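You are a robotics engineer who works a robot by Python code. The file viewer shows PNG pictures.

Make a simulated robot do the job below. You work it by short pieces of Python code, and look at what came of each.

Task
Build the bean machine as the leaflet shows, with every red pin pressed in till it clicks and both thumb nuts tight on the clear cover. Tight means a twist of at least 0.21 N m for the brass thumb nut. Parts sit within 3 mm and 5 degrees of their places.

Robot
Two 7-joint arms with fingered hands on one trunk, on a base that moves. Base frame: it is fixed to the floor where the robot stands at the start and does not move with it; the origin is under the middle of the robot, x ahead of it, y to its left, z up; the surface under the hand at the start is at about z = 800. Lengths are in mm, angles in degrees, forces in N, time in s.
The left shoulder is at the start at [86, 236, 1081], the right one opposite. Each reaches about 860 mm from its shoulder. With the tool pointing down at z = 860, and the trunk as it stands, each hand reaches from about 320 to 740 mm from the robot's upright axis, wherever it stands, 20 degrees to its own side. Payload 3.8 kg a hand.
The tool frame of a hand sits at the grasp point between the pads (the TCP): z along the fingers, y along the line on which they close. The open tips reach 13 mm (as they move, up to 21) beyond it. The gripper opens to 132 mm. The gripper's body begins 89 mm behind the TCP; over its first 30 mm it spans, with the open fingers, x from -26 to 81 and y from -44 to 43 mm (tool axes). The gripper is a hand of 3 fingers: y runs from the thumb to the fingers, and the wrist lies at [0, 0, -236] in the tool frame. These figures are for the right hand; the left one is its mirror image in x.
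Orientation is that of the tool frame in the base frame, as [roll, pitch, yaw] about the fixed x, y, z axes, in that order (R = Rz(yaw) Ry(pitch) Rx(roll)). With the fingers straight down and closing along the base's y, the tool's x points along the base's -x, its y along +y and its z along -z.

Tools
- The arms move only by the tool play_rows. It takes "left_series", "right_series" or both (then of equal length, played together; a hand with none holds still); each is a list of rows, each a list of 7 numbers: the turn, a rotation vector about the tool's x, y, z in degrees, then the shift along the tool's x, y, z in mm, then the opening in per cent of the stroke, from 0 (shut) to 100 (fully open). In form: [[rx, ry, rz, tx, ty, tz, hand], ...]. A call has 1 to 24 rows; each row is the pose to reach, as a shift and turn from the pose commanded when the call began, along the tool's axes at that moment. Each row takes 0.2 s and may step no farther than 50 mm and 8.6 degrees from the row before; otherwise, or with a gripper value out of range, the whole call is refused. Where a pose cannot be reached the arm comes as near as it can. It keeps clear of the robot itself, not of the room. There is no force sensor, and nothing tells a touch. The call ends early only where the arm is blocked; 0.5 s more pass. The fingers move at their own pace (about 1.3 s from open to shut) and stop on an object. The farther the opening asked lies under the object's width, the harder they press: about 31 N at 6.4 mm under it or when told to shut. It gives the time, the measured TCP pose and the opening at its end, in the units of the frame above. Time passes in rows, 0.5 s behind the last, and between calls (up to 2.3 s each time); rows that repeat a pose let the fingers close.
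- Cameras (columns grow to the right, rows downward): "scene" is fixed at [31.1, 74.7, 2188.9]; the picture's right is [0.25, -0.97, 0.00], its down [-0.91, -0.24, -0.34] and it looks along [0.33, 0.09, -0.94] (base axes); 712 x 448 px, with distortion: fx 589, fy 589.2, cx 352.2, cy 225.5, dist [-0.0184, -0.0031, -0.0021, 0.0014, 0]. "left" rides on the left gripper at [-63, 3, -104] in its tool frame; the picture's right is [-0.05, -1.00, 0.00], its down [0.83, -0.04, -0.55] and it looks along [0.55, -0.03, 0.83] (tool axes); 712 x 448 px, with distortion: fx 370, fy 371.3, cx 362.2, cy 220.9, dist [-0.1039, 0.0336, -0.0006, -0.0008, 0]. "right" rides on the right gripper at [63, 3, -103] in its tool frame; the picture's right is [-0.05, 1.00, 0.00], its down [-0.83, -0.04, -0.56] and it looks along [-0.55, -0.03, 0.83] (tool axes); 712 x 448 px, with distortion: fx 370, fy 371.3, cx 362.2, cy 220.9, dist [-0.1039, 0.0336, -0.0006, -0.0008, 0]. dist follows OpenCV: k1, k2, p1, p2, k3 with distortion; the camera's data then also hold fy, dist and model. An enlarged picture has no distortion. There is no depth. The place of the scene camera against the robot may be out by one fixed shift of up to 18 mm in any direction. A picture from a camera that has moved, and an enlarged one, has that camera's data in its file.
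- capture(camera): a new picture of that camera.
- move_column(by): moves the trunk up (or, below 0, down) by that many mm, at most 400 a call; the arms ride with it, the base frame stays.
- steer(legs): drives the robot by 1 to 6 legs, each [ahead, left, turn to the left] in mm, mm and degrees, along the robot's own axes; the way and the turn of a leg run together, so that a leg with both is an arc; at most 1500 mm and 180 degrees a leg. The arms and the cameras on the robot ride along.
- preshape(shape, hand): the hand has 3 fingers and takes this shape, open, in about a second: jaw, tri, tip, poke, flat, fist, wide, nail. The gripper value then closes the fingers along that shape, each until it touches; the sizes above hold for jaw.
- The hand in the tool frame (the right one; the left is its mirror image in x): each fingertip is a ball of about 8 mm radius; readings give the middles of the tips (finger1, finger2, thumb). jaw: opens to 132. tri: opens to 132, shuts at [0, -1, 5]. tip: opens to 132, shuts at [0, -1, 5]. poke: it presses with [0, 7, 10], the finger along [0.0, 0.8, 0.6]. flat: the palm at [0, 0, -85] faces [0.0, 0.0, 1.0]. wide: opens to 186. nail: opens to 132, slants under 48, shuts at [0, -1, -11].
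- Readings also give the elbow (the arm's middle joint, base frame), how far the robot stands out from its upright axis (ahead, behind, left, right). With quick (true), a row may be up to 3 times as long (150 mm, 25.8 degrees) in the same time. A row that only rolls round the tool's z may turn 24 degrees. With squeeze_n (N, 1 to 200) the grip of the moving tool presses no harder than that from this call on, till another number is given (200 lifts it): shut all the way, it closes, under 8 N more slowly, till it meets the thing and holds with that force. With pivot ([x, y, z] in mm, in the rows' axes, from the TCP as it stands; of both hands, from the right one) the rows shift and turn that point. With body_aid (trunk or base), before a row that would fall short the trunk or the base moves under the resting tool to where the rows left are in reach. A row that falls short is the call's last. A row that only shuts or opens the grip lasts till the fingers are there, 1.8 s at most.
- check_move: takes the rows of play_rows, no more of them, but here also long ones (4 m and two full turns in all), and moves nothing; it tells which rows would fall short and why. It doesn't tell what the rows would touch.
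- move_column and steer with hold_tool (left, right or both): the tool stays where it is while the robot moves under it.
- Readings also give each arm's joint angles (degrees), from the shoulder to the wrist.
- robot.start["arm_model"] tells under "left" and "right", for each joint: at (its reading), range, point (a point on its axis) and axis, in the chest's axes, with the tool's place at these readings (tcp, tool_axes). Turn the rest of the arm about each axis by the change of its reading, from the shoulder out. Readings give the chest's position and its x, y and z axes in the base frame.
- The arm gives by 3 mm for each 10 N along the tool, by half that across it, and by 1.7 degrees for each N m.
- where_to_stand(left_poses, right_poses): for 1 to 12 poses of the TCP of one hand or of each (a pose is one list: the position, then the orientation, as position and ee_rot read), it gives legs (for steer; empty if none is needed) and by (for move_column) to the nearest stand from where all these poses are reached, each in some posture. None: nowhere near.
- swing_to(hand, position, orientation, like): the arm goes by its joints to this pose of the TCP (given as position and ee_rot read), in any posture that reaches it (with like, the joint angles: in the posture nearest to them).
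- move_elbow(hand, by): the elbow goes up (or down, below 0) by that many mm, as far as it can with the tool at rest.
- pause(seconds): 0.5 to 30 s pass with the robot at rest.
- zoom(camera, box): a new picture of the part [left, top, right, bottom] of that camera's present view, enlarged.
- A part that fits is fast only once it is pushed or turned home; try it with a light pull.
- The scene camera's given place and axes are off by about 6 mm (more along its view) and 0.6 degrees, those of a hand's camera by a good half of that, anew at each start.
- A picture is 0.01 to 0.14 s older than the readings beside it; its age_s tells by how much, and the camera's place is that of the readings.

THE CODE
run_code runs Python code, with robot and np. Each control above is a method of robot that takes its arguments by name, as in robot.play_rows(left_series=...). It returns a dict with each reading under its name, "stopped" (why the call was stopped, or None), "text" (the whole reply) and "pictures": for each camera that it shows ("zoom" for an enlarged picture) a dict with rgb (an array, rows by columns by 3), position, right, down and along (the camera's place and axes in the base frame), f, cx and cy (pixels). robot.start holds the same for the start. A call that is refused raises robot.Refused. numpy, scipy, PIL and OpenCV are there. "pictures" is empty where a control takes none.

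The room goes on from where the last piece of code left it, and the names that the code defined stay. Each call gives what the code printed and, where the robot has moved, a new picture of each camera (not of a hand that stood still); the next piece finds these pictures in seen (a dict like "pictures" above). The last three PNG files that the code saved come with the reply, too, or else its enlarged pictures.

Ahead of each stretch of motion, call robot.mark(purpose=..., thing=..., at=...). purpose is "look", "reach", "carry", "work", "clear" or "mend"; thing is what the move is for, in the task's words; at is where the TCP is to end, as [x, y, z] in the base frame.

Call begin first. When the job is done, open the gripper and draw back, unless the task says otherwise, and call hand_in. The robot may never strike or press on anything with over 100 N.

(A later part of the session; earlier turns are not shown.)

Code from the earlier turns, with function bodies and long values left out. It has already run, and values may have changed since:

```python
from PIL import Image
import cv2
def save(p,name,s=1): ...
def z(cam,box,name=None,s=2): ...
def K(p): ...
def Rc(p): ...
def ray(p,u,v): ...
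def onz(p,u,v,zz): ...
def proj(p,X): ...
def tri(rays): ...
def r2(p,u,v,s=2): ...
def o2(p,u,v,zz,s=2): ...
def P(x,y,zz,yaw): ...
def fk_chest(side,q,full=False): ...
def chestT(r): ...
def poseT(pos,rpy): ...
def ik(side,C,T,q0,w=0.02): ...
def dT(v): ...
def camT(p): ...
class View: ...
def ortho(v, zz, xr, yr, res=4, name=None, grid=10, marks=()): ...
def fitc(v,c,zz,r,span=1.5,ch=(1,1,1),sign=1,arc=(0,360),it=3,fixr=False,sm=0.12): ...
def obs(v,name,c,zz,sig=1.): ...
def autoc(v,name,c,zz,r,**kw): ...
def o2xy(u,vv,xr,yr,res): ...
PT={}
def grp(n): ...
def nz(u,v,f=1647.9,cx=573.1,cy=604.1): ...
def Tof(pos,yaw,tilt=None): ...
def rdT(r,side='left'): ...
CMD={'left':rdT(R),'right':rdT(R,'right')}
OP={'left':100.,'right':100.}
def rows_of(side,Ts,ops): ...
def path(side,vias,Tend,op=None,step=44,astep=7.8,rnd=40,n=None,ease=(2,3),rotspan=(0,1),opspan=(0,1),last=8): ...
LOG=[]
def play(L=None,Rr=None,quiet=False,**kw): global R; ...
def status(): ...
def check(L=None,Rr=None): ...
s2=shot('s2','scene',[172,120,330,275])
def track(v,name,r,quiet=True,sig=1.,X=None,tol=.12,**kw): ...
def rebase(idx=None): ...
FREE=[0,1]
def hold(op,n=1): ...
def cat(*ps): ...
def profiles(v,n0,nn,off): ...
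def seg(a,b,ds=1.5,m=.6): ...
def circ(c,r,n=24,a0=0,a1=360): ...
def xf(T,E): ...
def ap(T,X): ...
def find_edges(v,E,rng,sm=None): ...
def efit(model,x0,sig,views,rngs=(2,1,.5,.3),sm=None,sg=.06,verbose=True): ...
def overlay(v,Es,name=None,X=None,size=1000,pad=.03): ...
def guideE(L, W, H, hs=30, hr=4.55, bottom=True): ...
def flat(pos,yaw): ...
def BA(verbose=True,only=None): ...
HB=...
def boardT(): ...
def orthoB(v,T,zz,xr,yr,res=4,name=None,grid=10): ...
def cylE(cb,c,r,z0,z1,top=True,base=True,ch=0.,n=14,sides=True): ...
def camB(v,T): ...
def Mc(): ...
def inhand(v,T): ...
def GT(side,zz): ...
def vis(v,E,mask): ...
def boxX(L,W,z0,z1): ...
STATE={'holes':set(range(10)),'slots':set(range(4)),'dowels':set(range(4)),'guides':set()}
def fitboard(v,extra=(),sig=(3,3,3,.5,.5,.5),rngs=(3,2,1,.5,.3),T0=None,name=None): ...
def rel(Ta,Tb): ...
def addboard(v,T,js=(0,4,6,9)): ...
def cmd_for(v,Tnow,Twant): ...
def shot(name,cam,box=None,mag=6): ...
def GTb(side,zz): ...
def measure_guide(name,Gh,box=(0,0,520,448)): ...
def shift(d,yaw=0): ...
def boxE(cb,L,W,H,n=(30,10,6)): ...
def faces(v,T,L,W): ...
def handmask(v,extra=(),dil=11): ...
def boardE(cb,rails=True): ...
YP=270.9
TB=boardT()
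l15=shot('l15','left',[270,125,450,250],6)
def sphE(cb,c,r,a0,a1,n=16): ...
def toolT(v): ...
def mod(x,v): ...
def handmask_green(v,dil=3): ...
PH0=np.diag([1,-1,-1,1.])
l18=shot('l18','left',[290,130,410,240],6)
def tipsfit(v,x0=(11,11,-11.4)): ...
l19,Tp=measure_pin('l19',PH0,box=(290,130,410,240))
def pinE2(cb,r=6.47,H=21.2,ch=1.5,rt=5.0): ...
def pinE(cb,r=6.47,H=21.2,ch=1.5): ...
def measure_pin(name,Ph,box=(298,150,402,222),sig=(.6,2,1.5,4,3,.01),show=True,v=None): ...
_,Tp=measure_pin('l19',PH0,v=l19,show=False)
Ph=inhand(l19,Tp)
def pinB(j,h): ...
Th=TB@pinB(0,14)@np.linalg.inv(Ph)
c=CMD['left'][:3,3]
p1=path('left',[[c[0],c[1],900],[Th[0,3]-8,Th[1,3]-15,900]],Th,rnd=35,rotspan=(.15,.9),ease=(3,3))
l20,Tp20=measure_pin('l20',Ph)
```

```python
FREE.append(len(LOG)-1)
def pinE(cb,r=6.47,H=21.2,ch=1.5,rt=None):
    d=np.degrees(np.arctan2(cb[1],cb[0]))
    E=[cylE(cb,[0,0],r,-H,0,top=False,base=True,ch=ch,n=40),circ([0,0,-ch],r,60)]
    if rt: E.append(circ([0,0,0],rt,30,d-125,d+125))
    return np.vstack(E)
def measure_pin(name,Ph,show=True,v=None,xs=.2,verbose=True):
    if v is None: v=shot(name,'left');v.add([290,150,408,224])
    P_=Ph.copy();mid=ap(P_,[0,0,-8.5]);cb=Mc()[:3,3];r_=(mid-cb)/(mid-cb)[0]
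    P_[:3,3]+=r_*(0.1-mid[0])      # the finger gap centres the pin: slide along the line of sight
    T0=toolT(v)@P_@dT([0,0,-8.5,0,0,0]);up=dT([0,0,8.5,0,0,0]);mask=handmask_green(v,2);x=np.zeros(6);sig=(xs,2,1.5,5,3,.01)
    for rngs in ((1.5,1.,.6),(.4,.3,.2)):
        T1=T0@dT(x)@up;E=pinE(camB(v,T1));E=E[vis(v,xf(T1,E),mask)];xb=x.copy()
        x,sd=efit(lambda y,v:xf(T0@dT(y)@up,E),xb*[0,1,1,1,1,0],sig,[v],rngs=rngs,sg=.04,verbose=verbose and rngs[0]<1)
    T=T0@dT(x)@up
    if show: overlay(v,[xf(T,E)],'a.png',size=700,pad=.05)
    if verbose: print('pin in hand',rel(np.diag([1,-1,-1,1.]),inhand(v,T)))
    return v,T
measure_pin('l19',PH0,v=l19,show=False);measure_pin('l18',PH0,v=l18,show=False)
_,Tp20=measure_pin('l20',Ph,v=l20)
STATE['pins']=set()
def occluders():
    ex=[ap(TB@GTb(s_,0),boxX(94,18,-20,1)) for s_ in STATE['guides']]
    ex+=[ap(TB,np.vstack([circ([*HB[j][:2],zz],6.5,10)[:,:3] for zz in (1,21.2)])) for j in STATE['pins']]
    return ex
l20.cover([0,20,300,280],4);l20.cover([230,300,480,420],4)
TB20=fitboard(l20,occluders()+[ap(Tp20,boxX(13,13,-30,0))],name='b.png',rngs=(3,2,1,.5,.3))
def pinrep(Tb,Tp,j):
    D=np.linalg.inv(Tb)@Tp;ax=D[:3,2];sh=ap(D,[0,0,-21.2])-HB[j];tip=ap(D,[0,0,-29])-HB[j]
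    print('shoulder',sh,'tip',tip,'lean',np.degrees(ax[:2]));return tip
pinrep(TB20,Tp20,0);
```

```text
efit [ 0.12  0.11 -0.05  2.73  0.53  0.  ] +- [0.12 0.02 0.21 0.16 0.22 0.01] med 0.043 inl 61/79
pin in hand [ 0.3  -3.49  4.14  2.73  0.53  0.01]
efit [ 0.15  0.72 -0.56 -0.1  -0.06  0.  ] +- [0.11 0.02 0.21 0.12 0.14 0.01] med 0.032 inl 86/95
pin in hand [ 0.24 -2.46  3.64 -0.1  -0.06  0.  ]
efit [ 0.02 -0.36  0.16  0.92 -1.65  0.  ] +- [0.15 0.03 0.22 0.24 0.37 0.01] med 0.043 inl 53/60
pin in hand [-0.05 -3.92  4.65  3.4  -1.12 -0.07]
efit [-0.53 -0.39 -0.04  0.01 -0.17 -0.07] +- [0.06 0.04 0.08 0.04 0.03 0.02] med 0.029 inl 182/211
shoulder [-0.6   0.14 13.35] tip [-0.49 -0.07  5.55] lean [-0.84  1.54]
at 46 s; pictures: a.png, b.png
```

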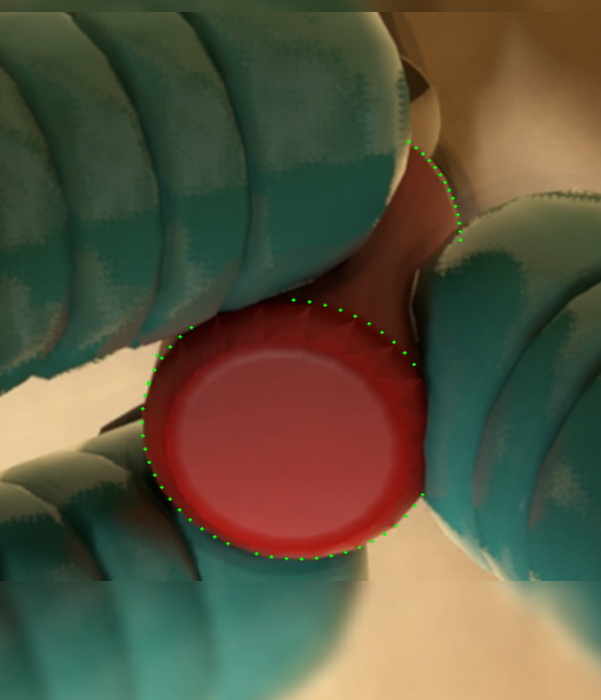

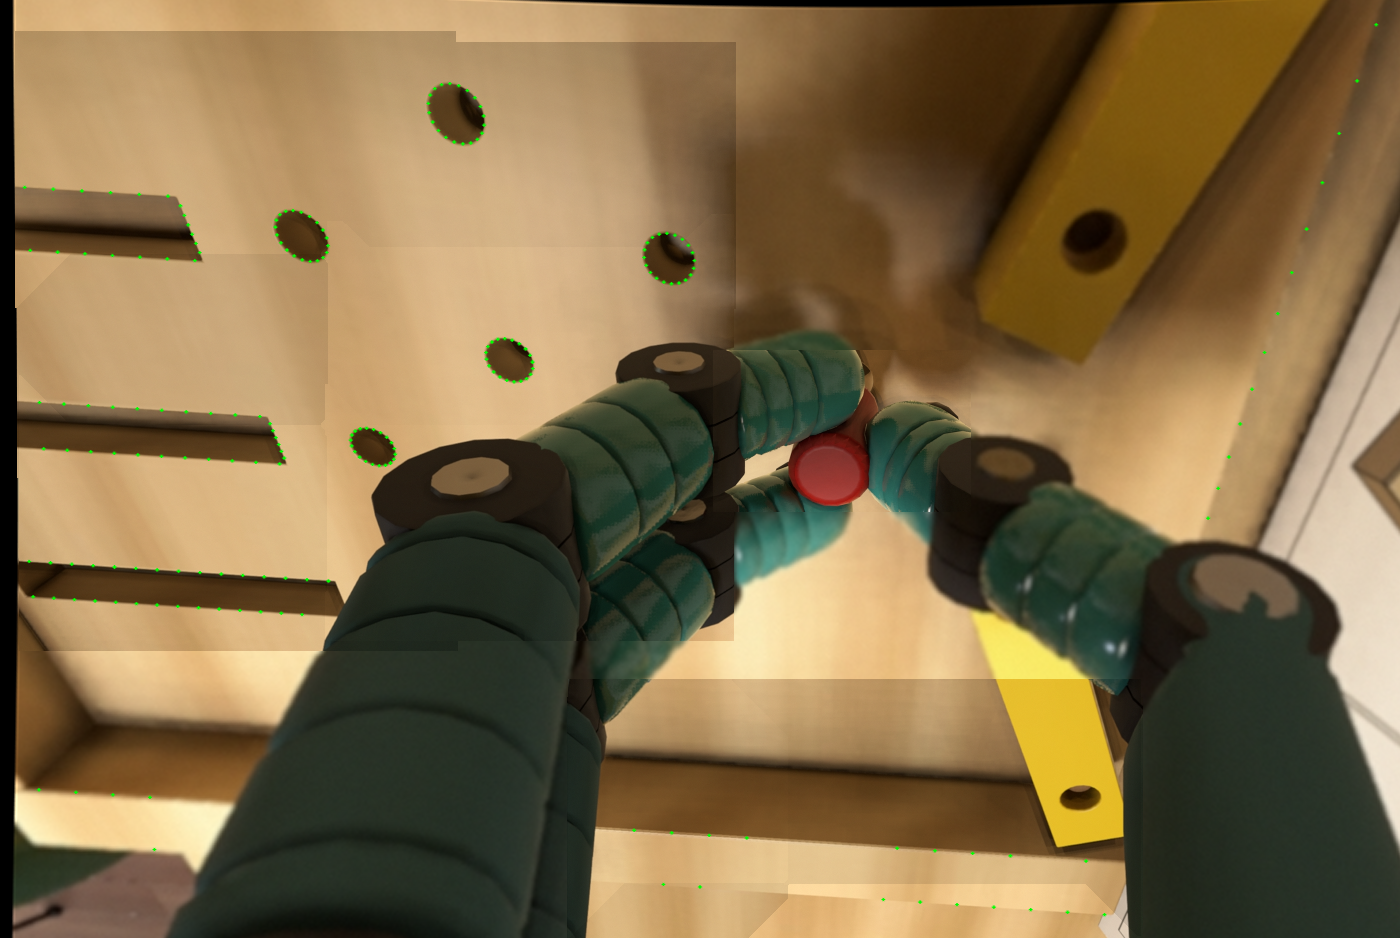

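```python
addboard(l20,TB20)
Tn=shift(TB[:3,:3]@np.array([.5,0,-10.5]))
robot.mark(purpose='work',thing='red pin 1 into its hole',at=Tn[:3,3].tolist())
play(path('left',[[*Tn[:2,3],CMD['left'][2,3]-2]],Tn,n=3,ease=(0,1),rnd=1))
def look_pin(name,Ph,j,show=True):
    v,Tp=measure_pin(name,Ph,show=show)
    mask=handmask(v,occluders()+[ap(Tp,boxX(13,13,-30,0))]);E=xf(TB,boardE(camB(v,TB)));uv=v.px(E[vis(v,E,mask),:3])
    cand=[(x0,y0) for x0 in np.linspace(0,534,5) for y0 in np.linspace(0,336,5)]
    for _ in range(10):
        n=[((uv[:,0]>x0+4)&(uv[:,0]<x0+174)&(uv[:,1]>y0+4)&(uv[:,1]<y0+108)) for x0,y0 in cand];i=int(np.argmax([a.sum() for a in n]))
        if n[i].sum()<5: break
        v.add([*cand[i],cand[i][0]+178,cand[i][1]+112]);uv=uv[~n[i]]
    Tb=fitboard(v,occluders()+[ap(Tp,boxX(13,13,-30,0))],rngs=(3,2,1,.5,.3));pinrep(Tb,Tp,j);return v,Tp,Tb
l21,Tp21,TB21=look_pin('l21',inhand(l20,Tp20),0)
```

```text
t 47.2 cmd [590.62 480.   841.52] rd-cmd [1.48 0.1  2.68] [ 0.14 -0.18  0.12] w 1.3 tips [[-11.8, 7.9, 5.1], [11.6, 9.5, 5.0], [-0.8, -7.8, 3.6]] q [63, 110, -62, 74, -65, 74, 3]
efit [ 0.07 -0.21  0.33  0.27  0.47  0.  ] +- [0.13 0.03 0.21 0.22 0.29 0.01] med 0.036 inl 52/62
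pin in hand [ 0.07 -4.19  5.    3.67 -0.65 -0.04]
efit [ 0.21 -0.18 -0.4  -0.15 -0.15  0.  ] +- [0.03 0.02 0.04 0.03 0.02 0.02] med 0.033 inl 182/202
shoulder [-0.16  0.51  5.91] tip [ 0.01  0.38 -1.89] lean [-1.28  0.94]
at 47 s; pictures: scene, left, a.png
```

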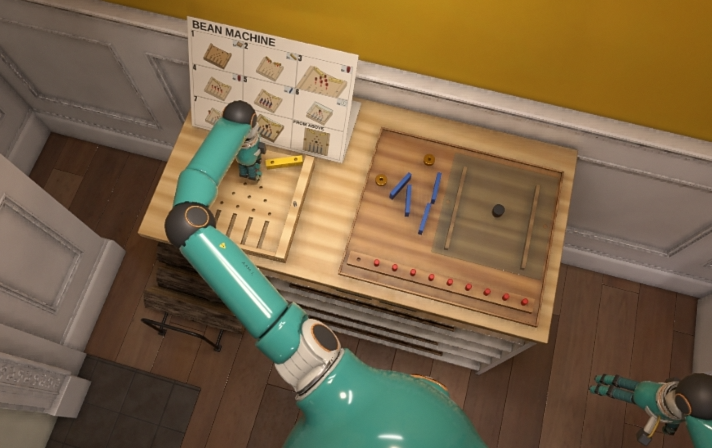

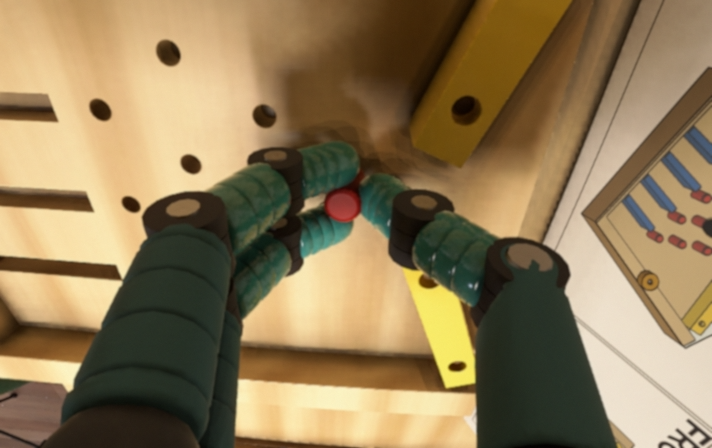

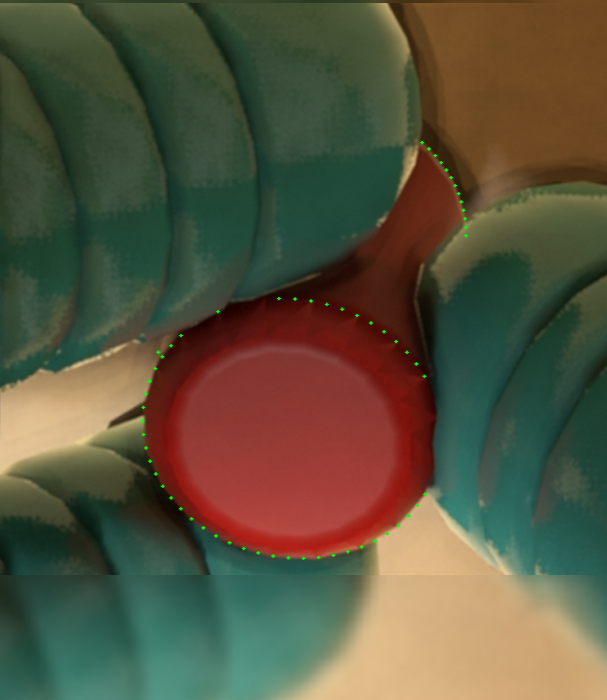

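```python
p=z('scene',[335,60,355,75]);a=p['rgb']
p=z('scene',[236,72,256,87]);b=p['rgb']
Image.fromarray(np.hstack([a,b])).save('a.png')
s3=shot('s3','scene',[345,245,400,275]);s3.cover([215,125,320,215])
ortho(s3,820.5,(410,455),(110,190),14,'b.png',10)
z('left',[335,150,395,190],'c.png',1.5);
```

```text
at 47 s; pictures: a.png, b.png, c.png
```

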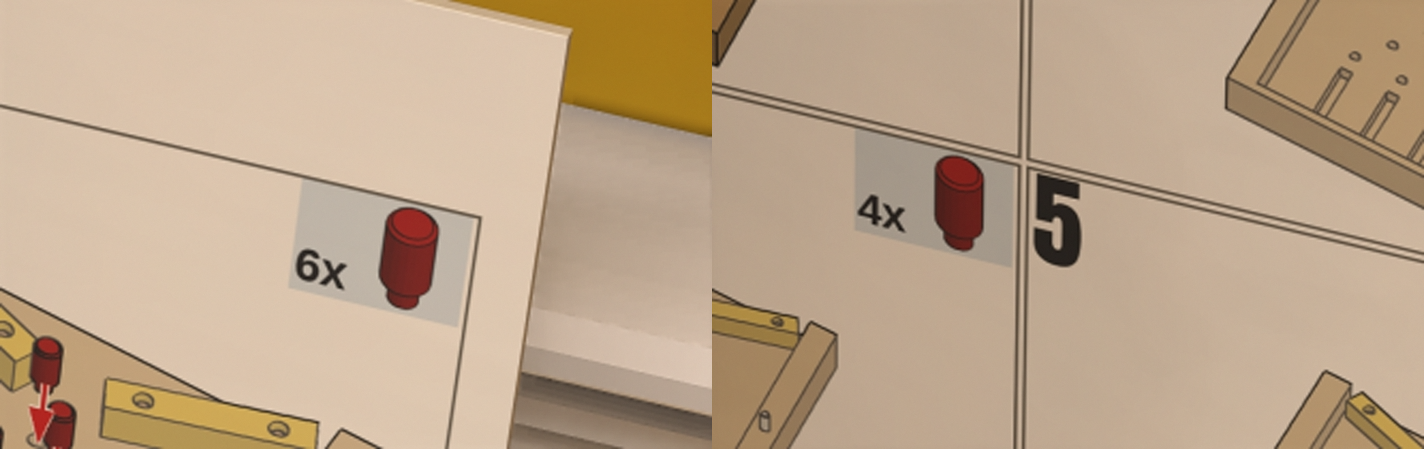

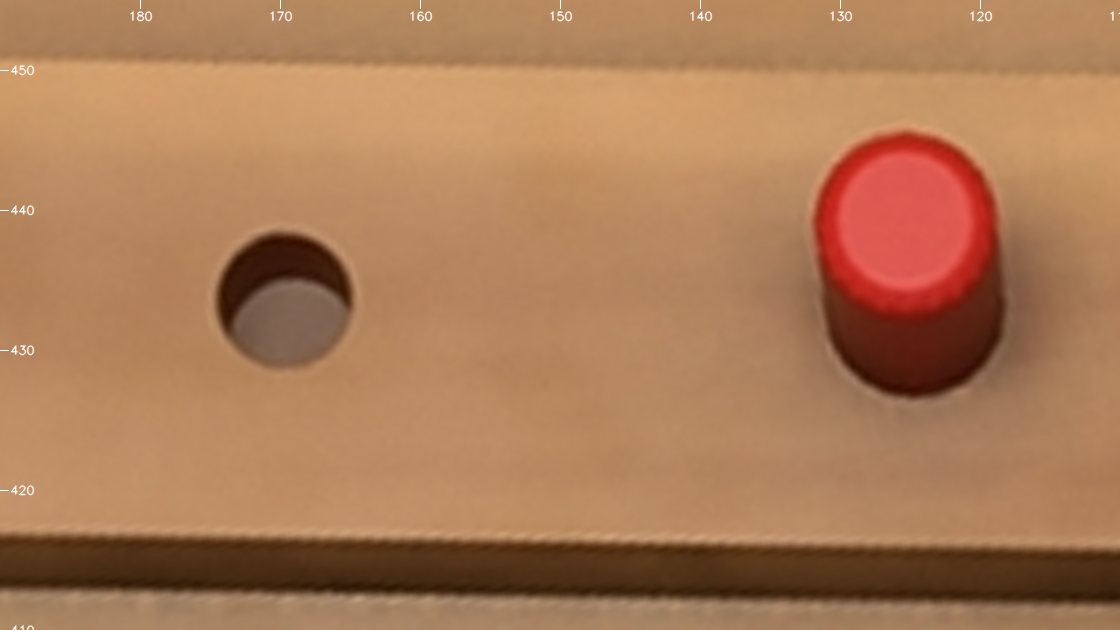

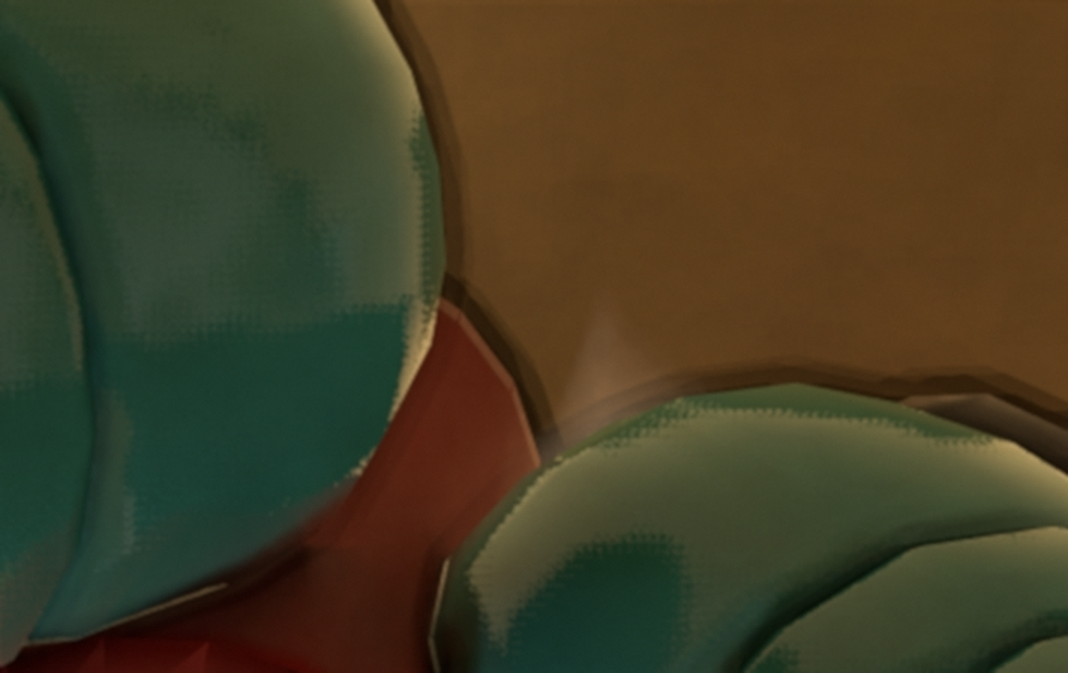

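```python
Tn=shift(TB[:3,:3]@np.array([.1,-.3,-6]))
robot.mark(purpose='work',thing='press red pin 1 till it clicks',at=Tn[:3,3].tolist())
play(path('left',[],Tn,n=2,ease=(0,0)))
l22,Tp22,TB22=look_pin('l22',inhand(l21,Tp21),0)
```

```text
t 48.1 cmd [590.73 479.7  835.52] rd-cmd [ 2.17 -1.    2.98] [ 0.14 -0.28  0.12] w 1.7 tips [[-11.8, 7.9, 5.1], [11.6, 9.5, 5.0], [-0.8, -7.8, 3.6]] q [63, 109, -62, 75, -65, 74, 3]
efit [ 0.04 -0.11  0.46  0.28  1.07 -0.  ] +- [0.13 0.03 0.22 0.2  0.29 0.01] med 0.046 inl 61/63
pin in hand [ 0.2  -4.37  5.57  3.95  0.42  0.03]
efit [-0.6   0.34  0.03 -0.05 -0.23  0.04] +- [0.03 0.03 0.05 0.03 0.02 0.02] med 0.035 inl 172/196
shoulder [-0.08  0.17  1.12] tip [ 0.14  0.19 -6.67] lean [-1.59 -0.14]
at 48 s; pictures: scene, left, a.png
```

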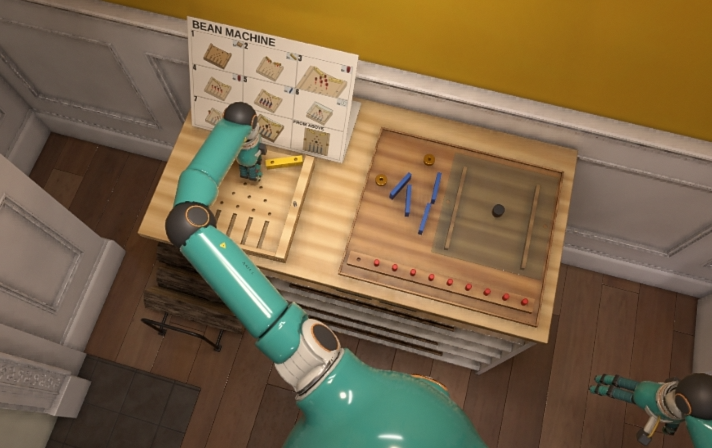

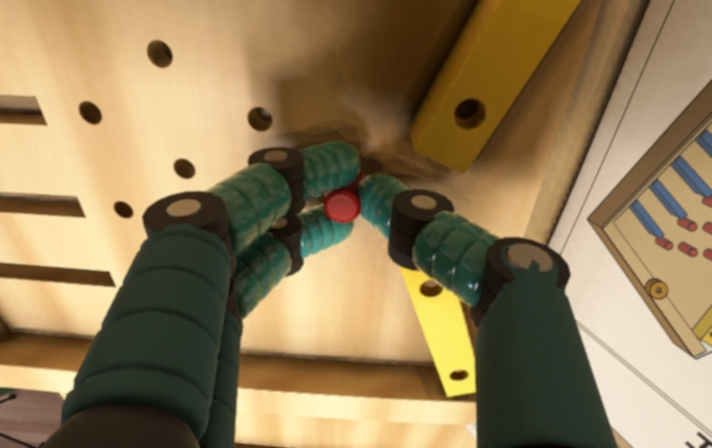

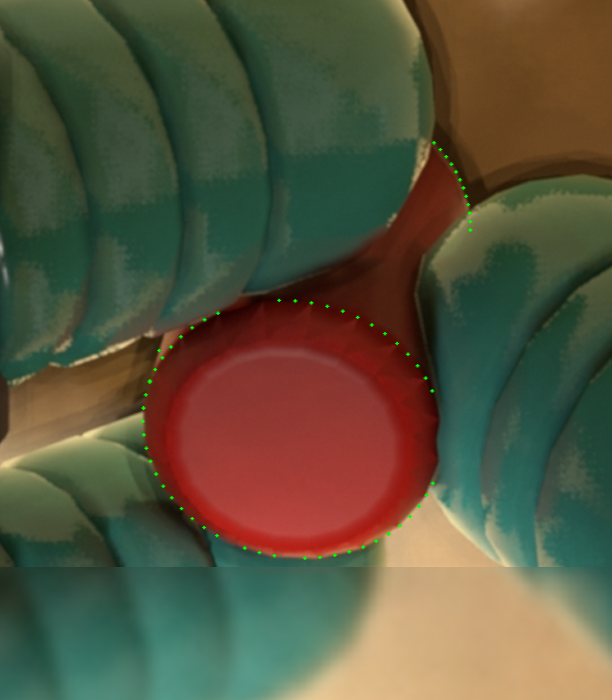

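```python
Tn=shift([0,0,-4])
play(([Tn],[0]))
l23,Tp23,TB23=look_pin('l23',inhand(l22,Tp22),0)
```

```text
t 48.4 cmd [590.73 479.7  831.52] rd-cmd [1.27 0.1  5.38] [ 0.24 -0.47 -0.08] w 1.5 tips [[-11.6, 7.4, 5.0], [11.8, 8.8, 4.1], [-0.8, -7.8, 3.6]] q [63, 109, -62, 75, -65, 73, 3]
efit [-0.04  0.1   0.45 -0.6  -0.76  0.  ] +- [0.14 0.03 0.21 0.22 0.37 0.01] med 0.047 inl 54/65
pin in hand [ 0.02 -4.21  6.1   3.35 -0.34 -0.02]
efit [-0.63 -0.76  0.28  0.1  -0.1  -0.  ] +- [0.03 0.03 0.04 0.06 0.04 0.03] med 0.021 inl 146/160
shoulder [-0.02  0.14  0.77] tip [ 0.15  0.04 -7.03] lean [-1.23  0.72]
at 48 s; pictures: scene, a.png
```

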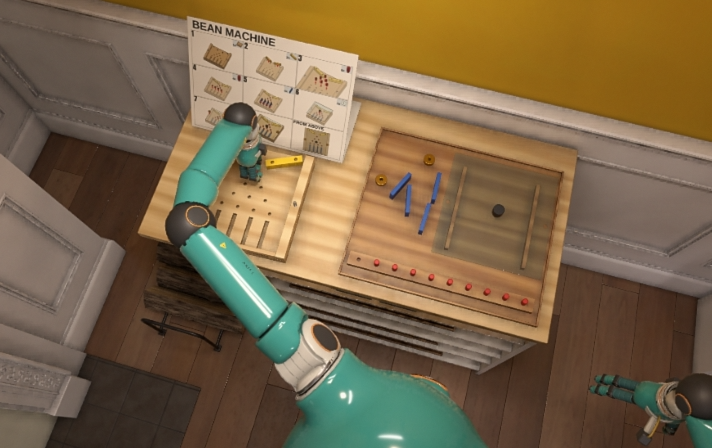

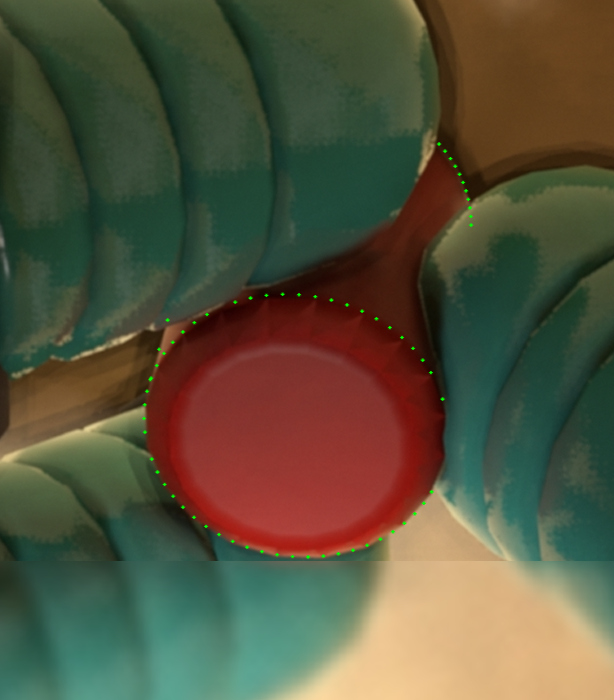

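```python
Tn=shift([0,0,-4])
play(([Tn],[0]))
l24,Tp24,TB24=look_pin('l24',inhand(l23,Tp23),0)
for v,Tp,Tb in ((l20,Tp20,TB20),(l21,Tp21,TB21),(l22,Tp22,TB22),(l23,Tp23,TB23),(l24,Tp24,TB24)):
    t_=ap(np.linalg.inv(Tb),toolT(v)[:3,3]);print(v.name,'tcp in board',t_,'cmd z',v.cmd[2,3].round(2),'defl',(t_[2]-v.cmd[2,3]+820.4).round(2),'top',ap(np.linalg.inv(Tb),Tp[:3,3]))
```

```text
t 48.9 cmd [590.73 479.7  827.52] rd-cmd [2.47 0.2  6.98] [ 0.24 -0.47  0.02] w 1.9 tips [[-11.4, 6.5, 3.5], [11.8, 8.0, 4.1], [0.2, -8.2, 2.4]] q [62, 109, -62, 74, -65, 73, 3]
efit [ 0.06 -0.36  1.6  -1.61  0.52  0.  ] +- [0.17 0.04 0.23 0.28 0.59 0.01] med 0.040 inl 38/60
pin in hand [ 0.18 -4.42  7.63  1.74  0.18  0.  ]
efit [-0.56 -0.1  -1.39 -0.09 -0.24 -0.08] +- [0.03 0.03 0.04 0.03 0.03 0.02] med 0.031 inl 165/189
shoulder [-0.27  0.07  0.36] tip [-0.32  0.06 -7.44] lean [0.35 0.07]
l20 tcp in board [66.79  0.63 29.72] cmd z 852.02 defl -1.9 top [63.09  0.71 34.54]
l21 tcp in board [67.34  0.9  21.93] cmd z 841.52 defl 0.81 top [63.37  0.86 27.1 ]
l22 tcp in board [67.47  0.29 16.57] cmd z 835.52 defl 1.46 top [63.34  0.12 22.32]
l23 tcp in board [67.5   0.39 15.71] cmd z 831.52 defl 4.59 top [63.52  0.41 21.96]
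l24 tcp in board [68.    0.25 13.78] cmd z 827.52 defl 6.66 top [63.86  0.09 21.56]
at 49 s; pictures: scene, a.png
```

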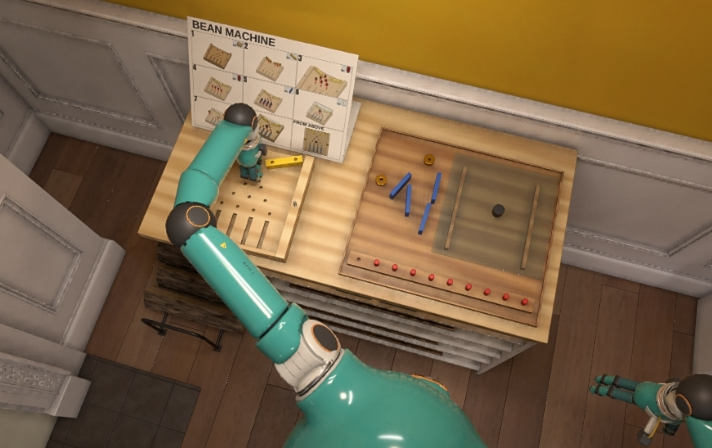

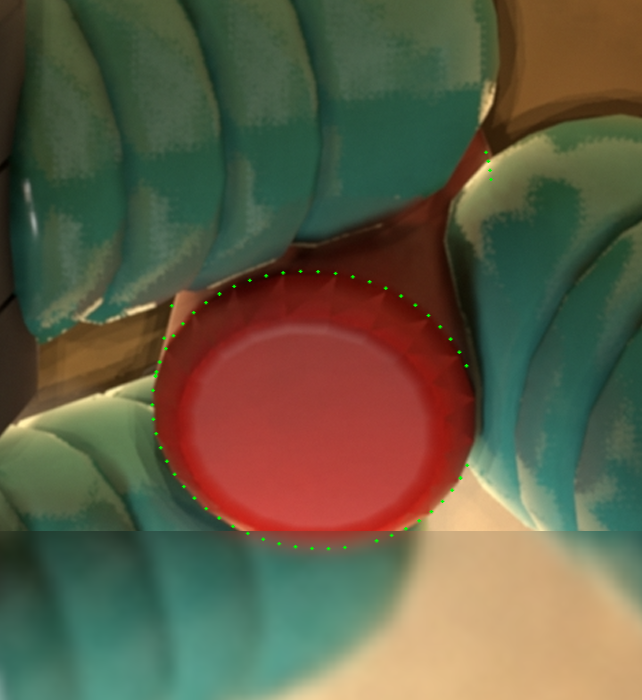

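```python
Tn=shift([-.5,0,13.3])
robot.mark(purpose='work',thing='light pull on red pin 1',at=Tn[:3,3].tolist())
play(path('left',[],Tn,n=2,ease=(0,0)))
l25,Tp25,TB25=look_pin('l25',inhand(l23,Tp23),0)
def rep2(v,Tp,Tb):
    t_=ap(np.linalg.inv(Tb),toolT(v)[:3,3]);print(v.name,'tcp in board',t_,'cmd z',v.cmd[2,3].round(2),'defl',(t_[2]-v.cmd[2,3]+820.4).round(2),'top',ap(np.linalg.inv(Tb),Tp[:3,3]))
rep2(l25,Tp25,TB25)
```

```text
t 49.6 cmd [590.23 479.7  840.82] rd-cmd [ 1.57  0.1  -4.82] [ 0.04 -0.08 -0.08] w 1.3 tips [[-11.5, 5.2, 3.9], [11.9, 9.0, 5.0], [-0.5, -7.9, 2.8]] q [63, 109, -62, 75, -65, 74, 3]
efit [ 0.01 -0.24  0.37  0.61  0.89  0.  ] +- [0.17 0.04 0.23 0.32 0.57 0.01] med 0.048 inl 42/54
pin in hand [ 0.19 -4.56  6.39  3.96  0.55  0.04]
efit [ 0.43  0.09 -0.17 -0.09 -0.25 -0.12] +- [0.03 0.03 0.05 0.03 0.02 0.02] med 0.035 inl 175/198
shoulder [-0.09  0.09  0.74] tip [ 0.1   0.12 -7.06] lean [-1.4  -0.23]
l25 tcp in board [67.67  0.15 15.35] cmd z 840.82 defl -5.07 top [63.39  0.   21.94]
at 50 s; pictures: scene, a.png
```

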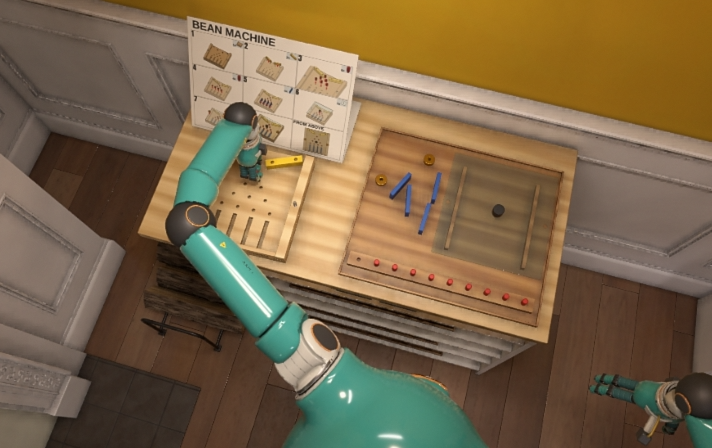

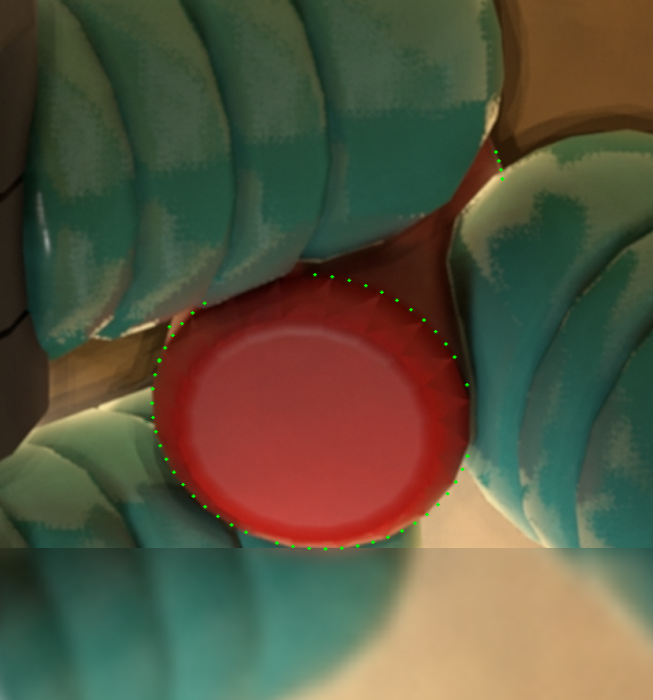

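```python
STATE['holes']-={0};STATE['pins'].add(0)
def release_and_go(Th,what,nxt,dz=-3,op0=13,op=17,zc=885):
    T1=shift([0,0,dz])
    robot.mark(purpose='clear',thing=what,at=T1[:3,3].tolist())
    play(([T1,T1],[OP['left'],op0]),quiet=True)
    c=CMD['left'][:3,3];d=c-Th[:3,3];d[2]=0;d/=np.linalg.norm(d)
    robot.mark(purpose='reach',thing=nxt,at=Th[:3,3].tolist())
    play(path('left',[[c[0],c[1],zc],[Th[0,3]+12*d[0],Th[1,3]+12*d[1],zc]],Th,rnd=30,rotspan=(.1,.9),op=op,opspan=(.15,.5),ease=(2,3)));FREE.append(len(LOG)-1)
def pin_hover(k): return Tof(PT['p%d'%k]+[3.3,0,17],YP)
release_and_go(pin_hover(1),'red pin 1','red pin 2',zc=890)
def scene_pins(name,js):
    v=shot(name,'scene');v.coverX(ap(TB,HB),6,pad=8)
    E=np.vstack([circ(HB[j],4.35,20) for j in STATE['holes']]) if STATE['holes'] else None
    out={}
    for j in js:
        X=ap(TB,HB[j]+[0,0,21.2]);cc,rr,e=fitc(v,X,X[2],4.8,span=1.0,ch=(0,1,1),sign=-1)
        o,r=v.ray(v.norm(np.r_[cc,X[2]]));a=ap(TB,HB[j]);t=((a-o)[:2]@r[:2])/(r[:2]@r[:2]);q=o+t*r
        print('pin',j,'r %.2f e %.3f'%(rr,e),'height %.2f'%(q[2]-a[2]),'side %.2f'%np.linalg.norm((q-a)[:2]))
    return v
s4=scene_pins('s4',[0]);orthoB(s4,TB,21.2,(-50,140),(-125,125),5,'b.png',20);
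```

```text
t 53.7 cmd [436.07 124.68 858.74] rd-cmd [ 1.73 -0.88 -0.14] [-0.1  0.1 -0.2] w 21.4 tips [[-11.7, 18.9, 5.1], [11.9, 19.1, 4.5], [0.6, -20.3, 3.8]] q [80, 90, -48, 136, -86, 88, 87]
pin 0 r 4.90 e 0.077 height 18.89 side 0.13
at 54 s; pictures: scene, left, b.png
```

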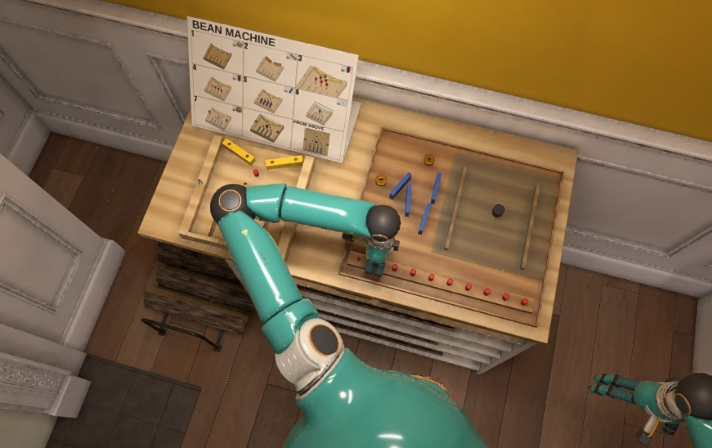

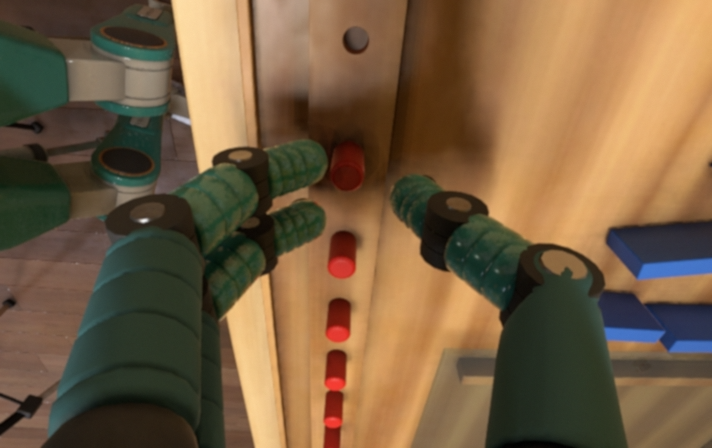

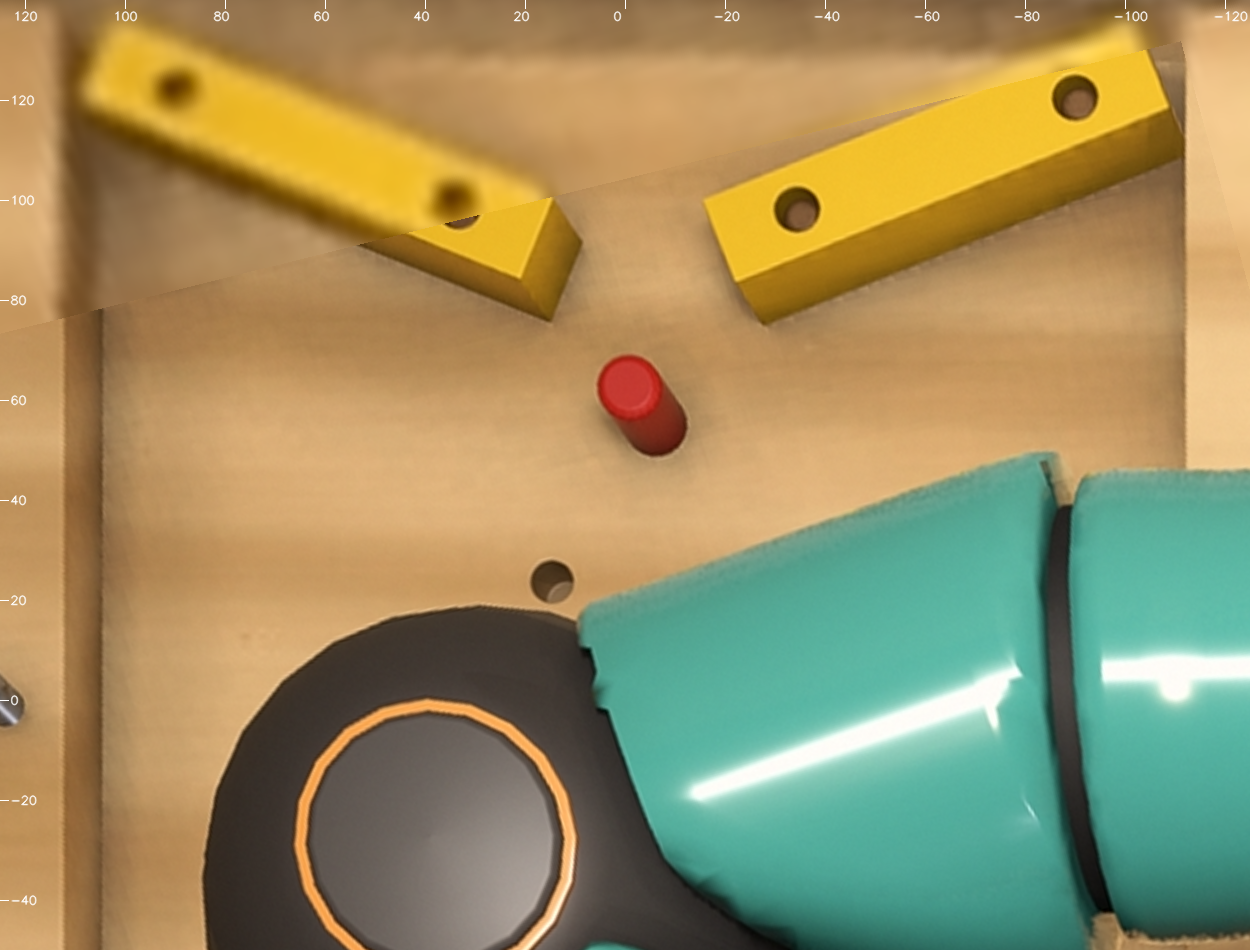

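```python
s4.cover([190,130,320,250])
def armmask(v,extra=()):
    im=cv2.GaussianBlur(v.full['rgb'].astype(np.float32),(0,0),.8);r,g,b=im[...,0],im[...,1],im[...,2]
    m=((g>r*.95)|((r-b<.25*r)&(r<140))).astype(np.uint8);m=cv2.morphologyEx(m,cv2.MORPH_OPEN,np.ones((4,4),np.uint8));m=cv2.morphologyEx(m,cv2.MORPH_CLOSE,np.ones((9,9),np.uint8))
    m=cv2.dilate(m,np.ones((5,5),np.uint8))
    for X in extra: cv2.fillConvexPoly(m,cv2.convexHull(v.px(X).round().astype(np.int32)),1)
    return m
def scene_board(v,name=None):
    E=boardE(camB(v,TB));E=E[vis(v,xf(TB,E),armmask(v,occluders()))]
    x,sd=efit(lambda x,v:xf(TB@dT([x[0],x[1],0,0,0,x[2]]),E),np.zeros(3),[3,3,1],[v],rngs=(2.5,1.5,1,.6),sg=.1);T=TB@dT([x[0],x[1],0,0,0,x[2]])
    if name: overlay(v,[xf(T,E)],name,pad=.005,size=1200)
    return T
Ts=scene_board(s4,'b.png');scene_board(s2)
def scene_pin(v,T0,name=None):
    E=pinE(camB(v,T0));d=np.degrees(np.arctan2(*camB(v,T0)[[1,0]]));E=np.vstack([cylE(camB(v,T0),[0,0],6.47,-21.2,0,top=False,ch=1.5,n=20),circ([0,0,-1.5],6.47,20,d+95,d+265),circ([0,0,0],4.8,30)])
    x,_=efit(lambda x,v:xf(T0@dT(x),E),np.zeros(6),[2,2,.01,3,3,.01],[v],rngs=(1.5,1,.6,.4),sg=.08,verbose=False);T=T0@dT(x)
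    if name: overlay(v,[xf(T,E)],name,pad=.004,size=500)
    return T
T=scene_pin(s4,Ts@pinB(0,0),'a.png');pinrep(Ts,T,0)
for k in (2,3): 
    T=scene_pin(s2,flat(PT['p%d'%k],0));print(rel(flat(PT['p%d'%k],0),T))
```

```text
efit [-0.06  0.01 -0.03] +- [0.04 0.02 0.01] med 0.068 inl 142/206
efit [-0.02  0.02 -0.01] +- [0.02 0.02 0.01] med 0.041 inl 438/507
shoulder [0.12 0.05 0.04] tip [ 0.52  0.28 -7.75] lean [-2.91 -1.7 ]
[-0.01  0.03  0.   -0.1  -0.87  0.  ]
[-0.01 -0.02  0.   -0.24 -0.85  0.  ]
at 54 s; pictures: b.png, a.png
```

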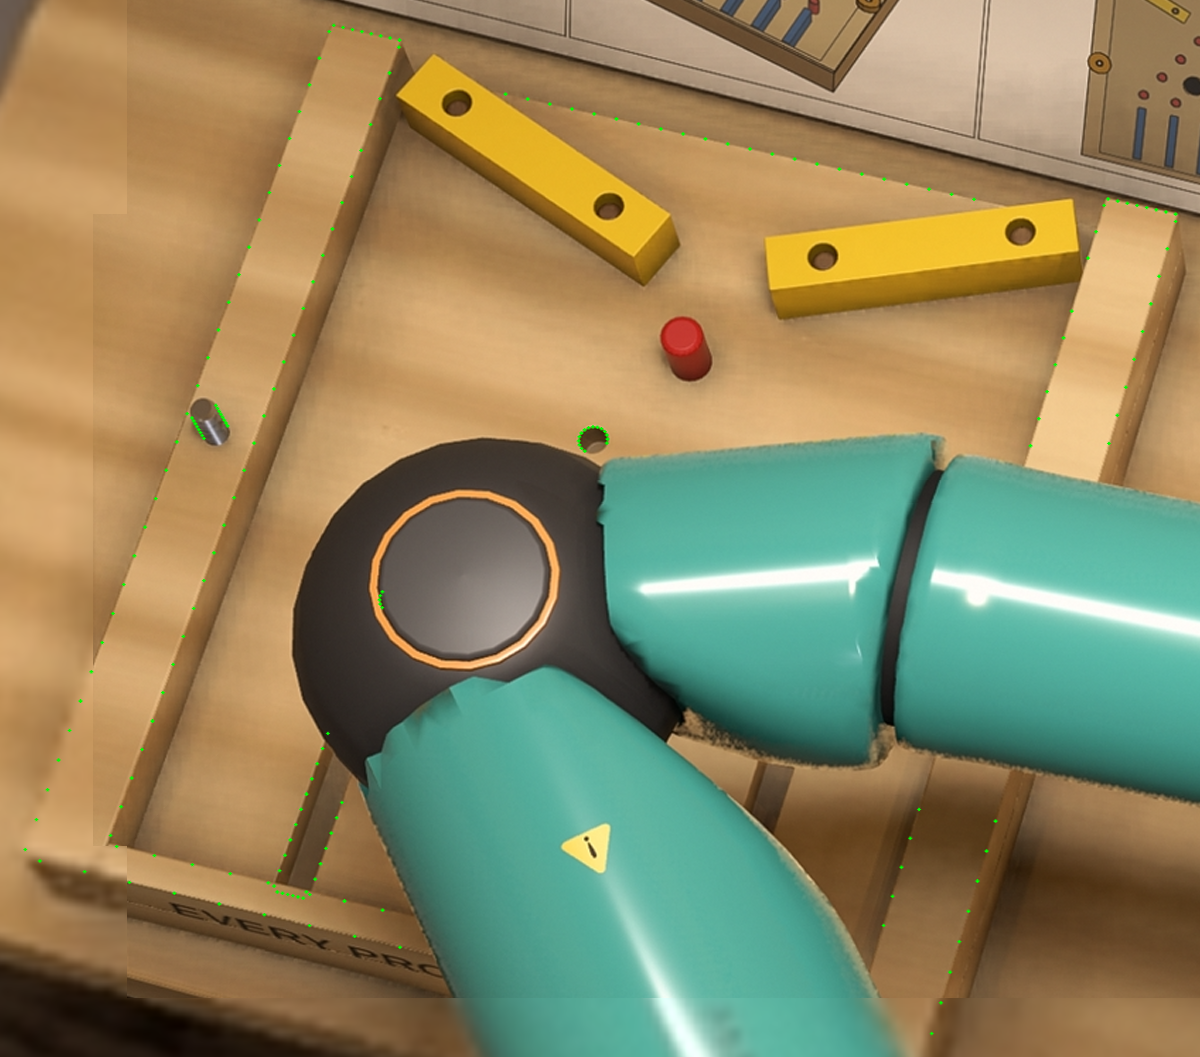

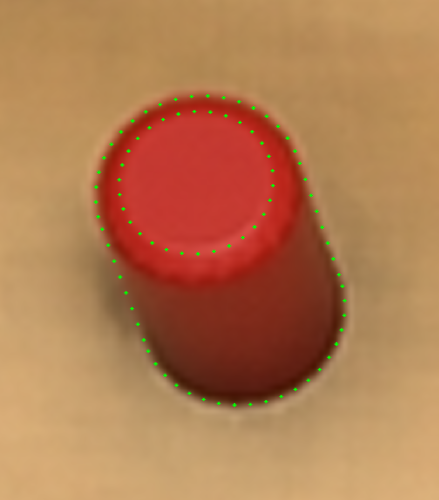

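```python
def rack_look(k,name):
    v=shot(name,'left');v.add([290,130,408,204]);T0=flat(PT['p%d'%k],0);E=pinE(camB(v,T0));E=E[vis(v,xf(T0,E),handmask_green(v))]
    x,sd=efit(lambda x,v:xf(T0@dT(x),E),np.zeros(6),[3,3,1.5,.3,.3,.01],[v],rngs=(3,2,1.2,.7,.4,.3),sg=.04);T=T0@dT(x)
    overlay(v,[xf(T,E)],'c.png',size=400,pad=.03);ph=inhand(v,T)[:3,3];print('rack pin in hand',ph);return v,ph,x
PGRIP=np.array([0.1,3.2,-3.6])
def pick_pin(k,ph,bias=(0,0,0)):
    Tg=CMD['left']@dT([*(ph-PGRIP+bias),0,0,0])
    robot.mark(purpose='reach',thing='red pin %d'%(k+1),at=Tg[:3,3].tolist())
    p=path('left',[[*Tg[:2,3],CMD['left'][2,3]-6]],Tg,n=3,ease=(0,1),rnd=3)
    play(cat(p,([Tg,Tg],[9,0])),squeeze_n=10)
    v,Tp=measure_pin('g%d'%k,PH0);return inhand(v,Tp)
v,ph,x=rack_look(1,'k1')
Ph=pick_pin(1,ph)
```

```text
efit [-0.73  0.48  1.27 -0.    0.   -0.  ] +- [0.02 0.13 0.25 0.14 0.1  0.01] med 0.029 inl 105/116
rack pin in hand [-0.79  3.34 14.7 ]
t 56.6 cmd [435.91 125.57 840.44] rd-cmd [ 1.19 -0.67 -0.54] [-0.1  0.1 -0.2] w 3.7 tips [[-11.8, 10.3, 5.2], [11.5, 9.9, 4.8], [-0.6, -10.3, 3.9]] q [78, 89, -50, 136, -89, 86, 88]
efit [ 0.07  0.58 -1.42  0.73  0.16  0.  ] +- [0.11 0.02 0.2  0.14 0.17 0.01] med 0.041 inl 69/89
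pin in hand [ 0.2  -2.73  2.78  0.73  0.16  0.  ]
at 57 s; pictures: scene, left, c.png, a.png
```

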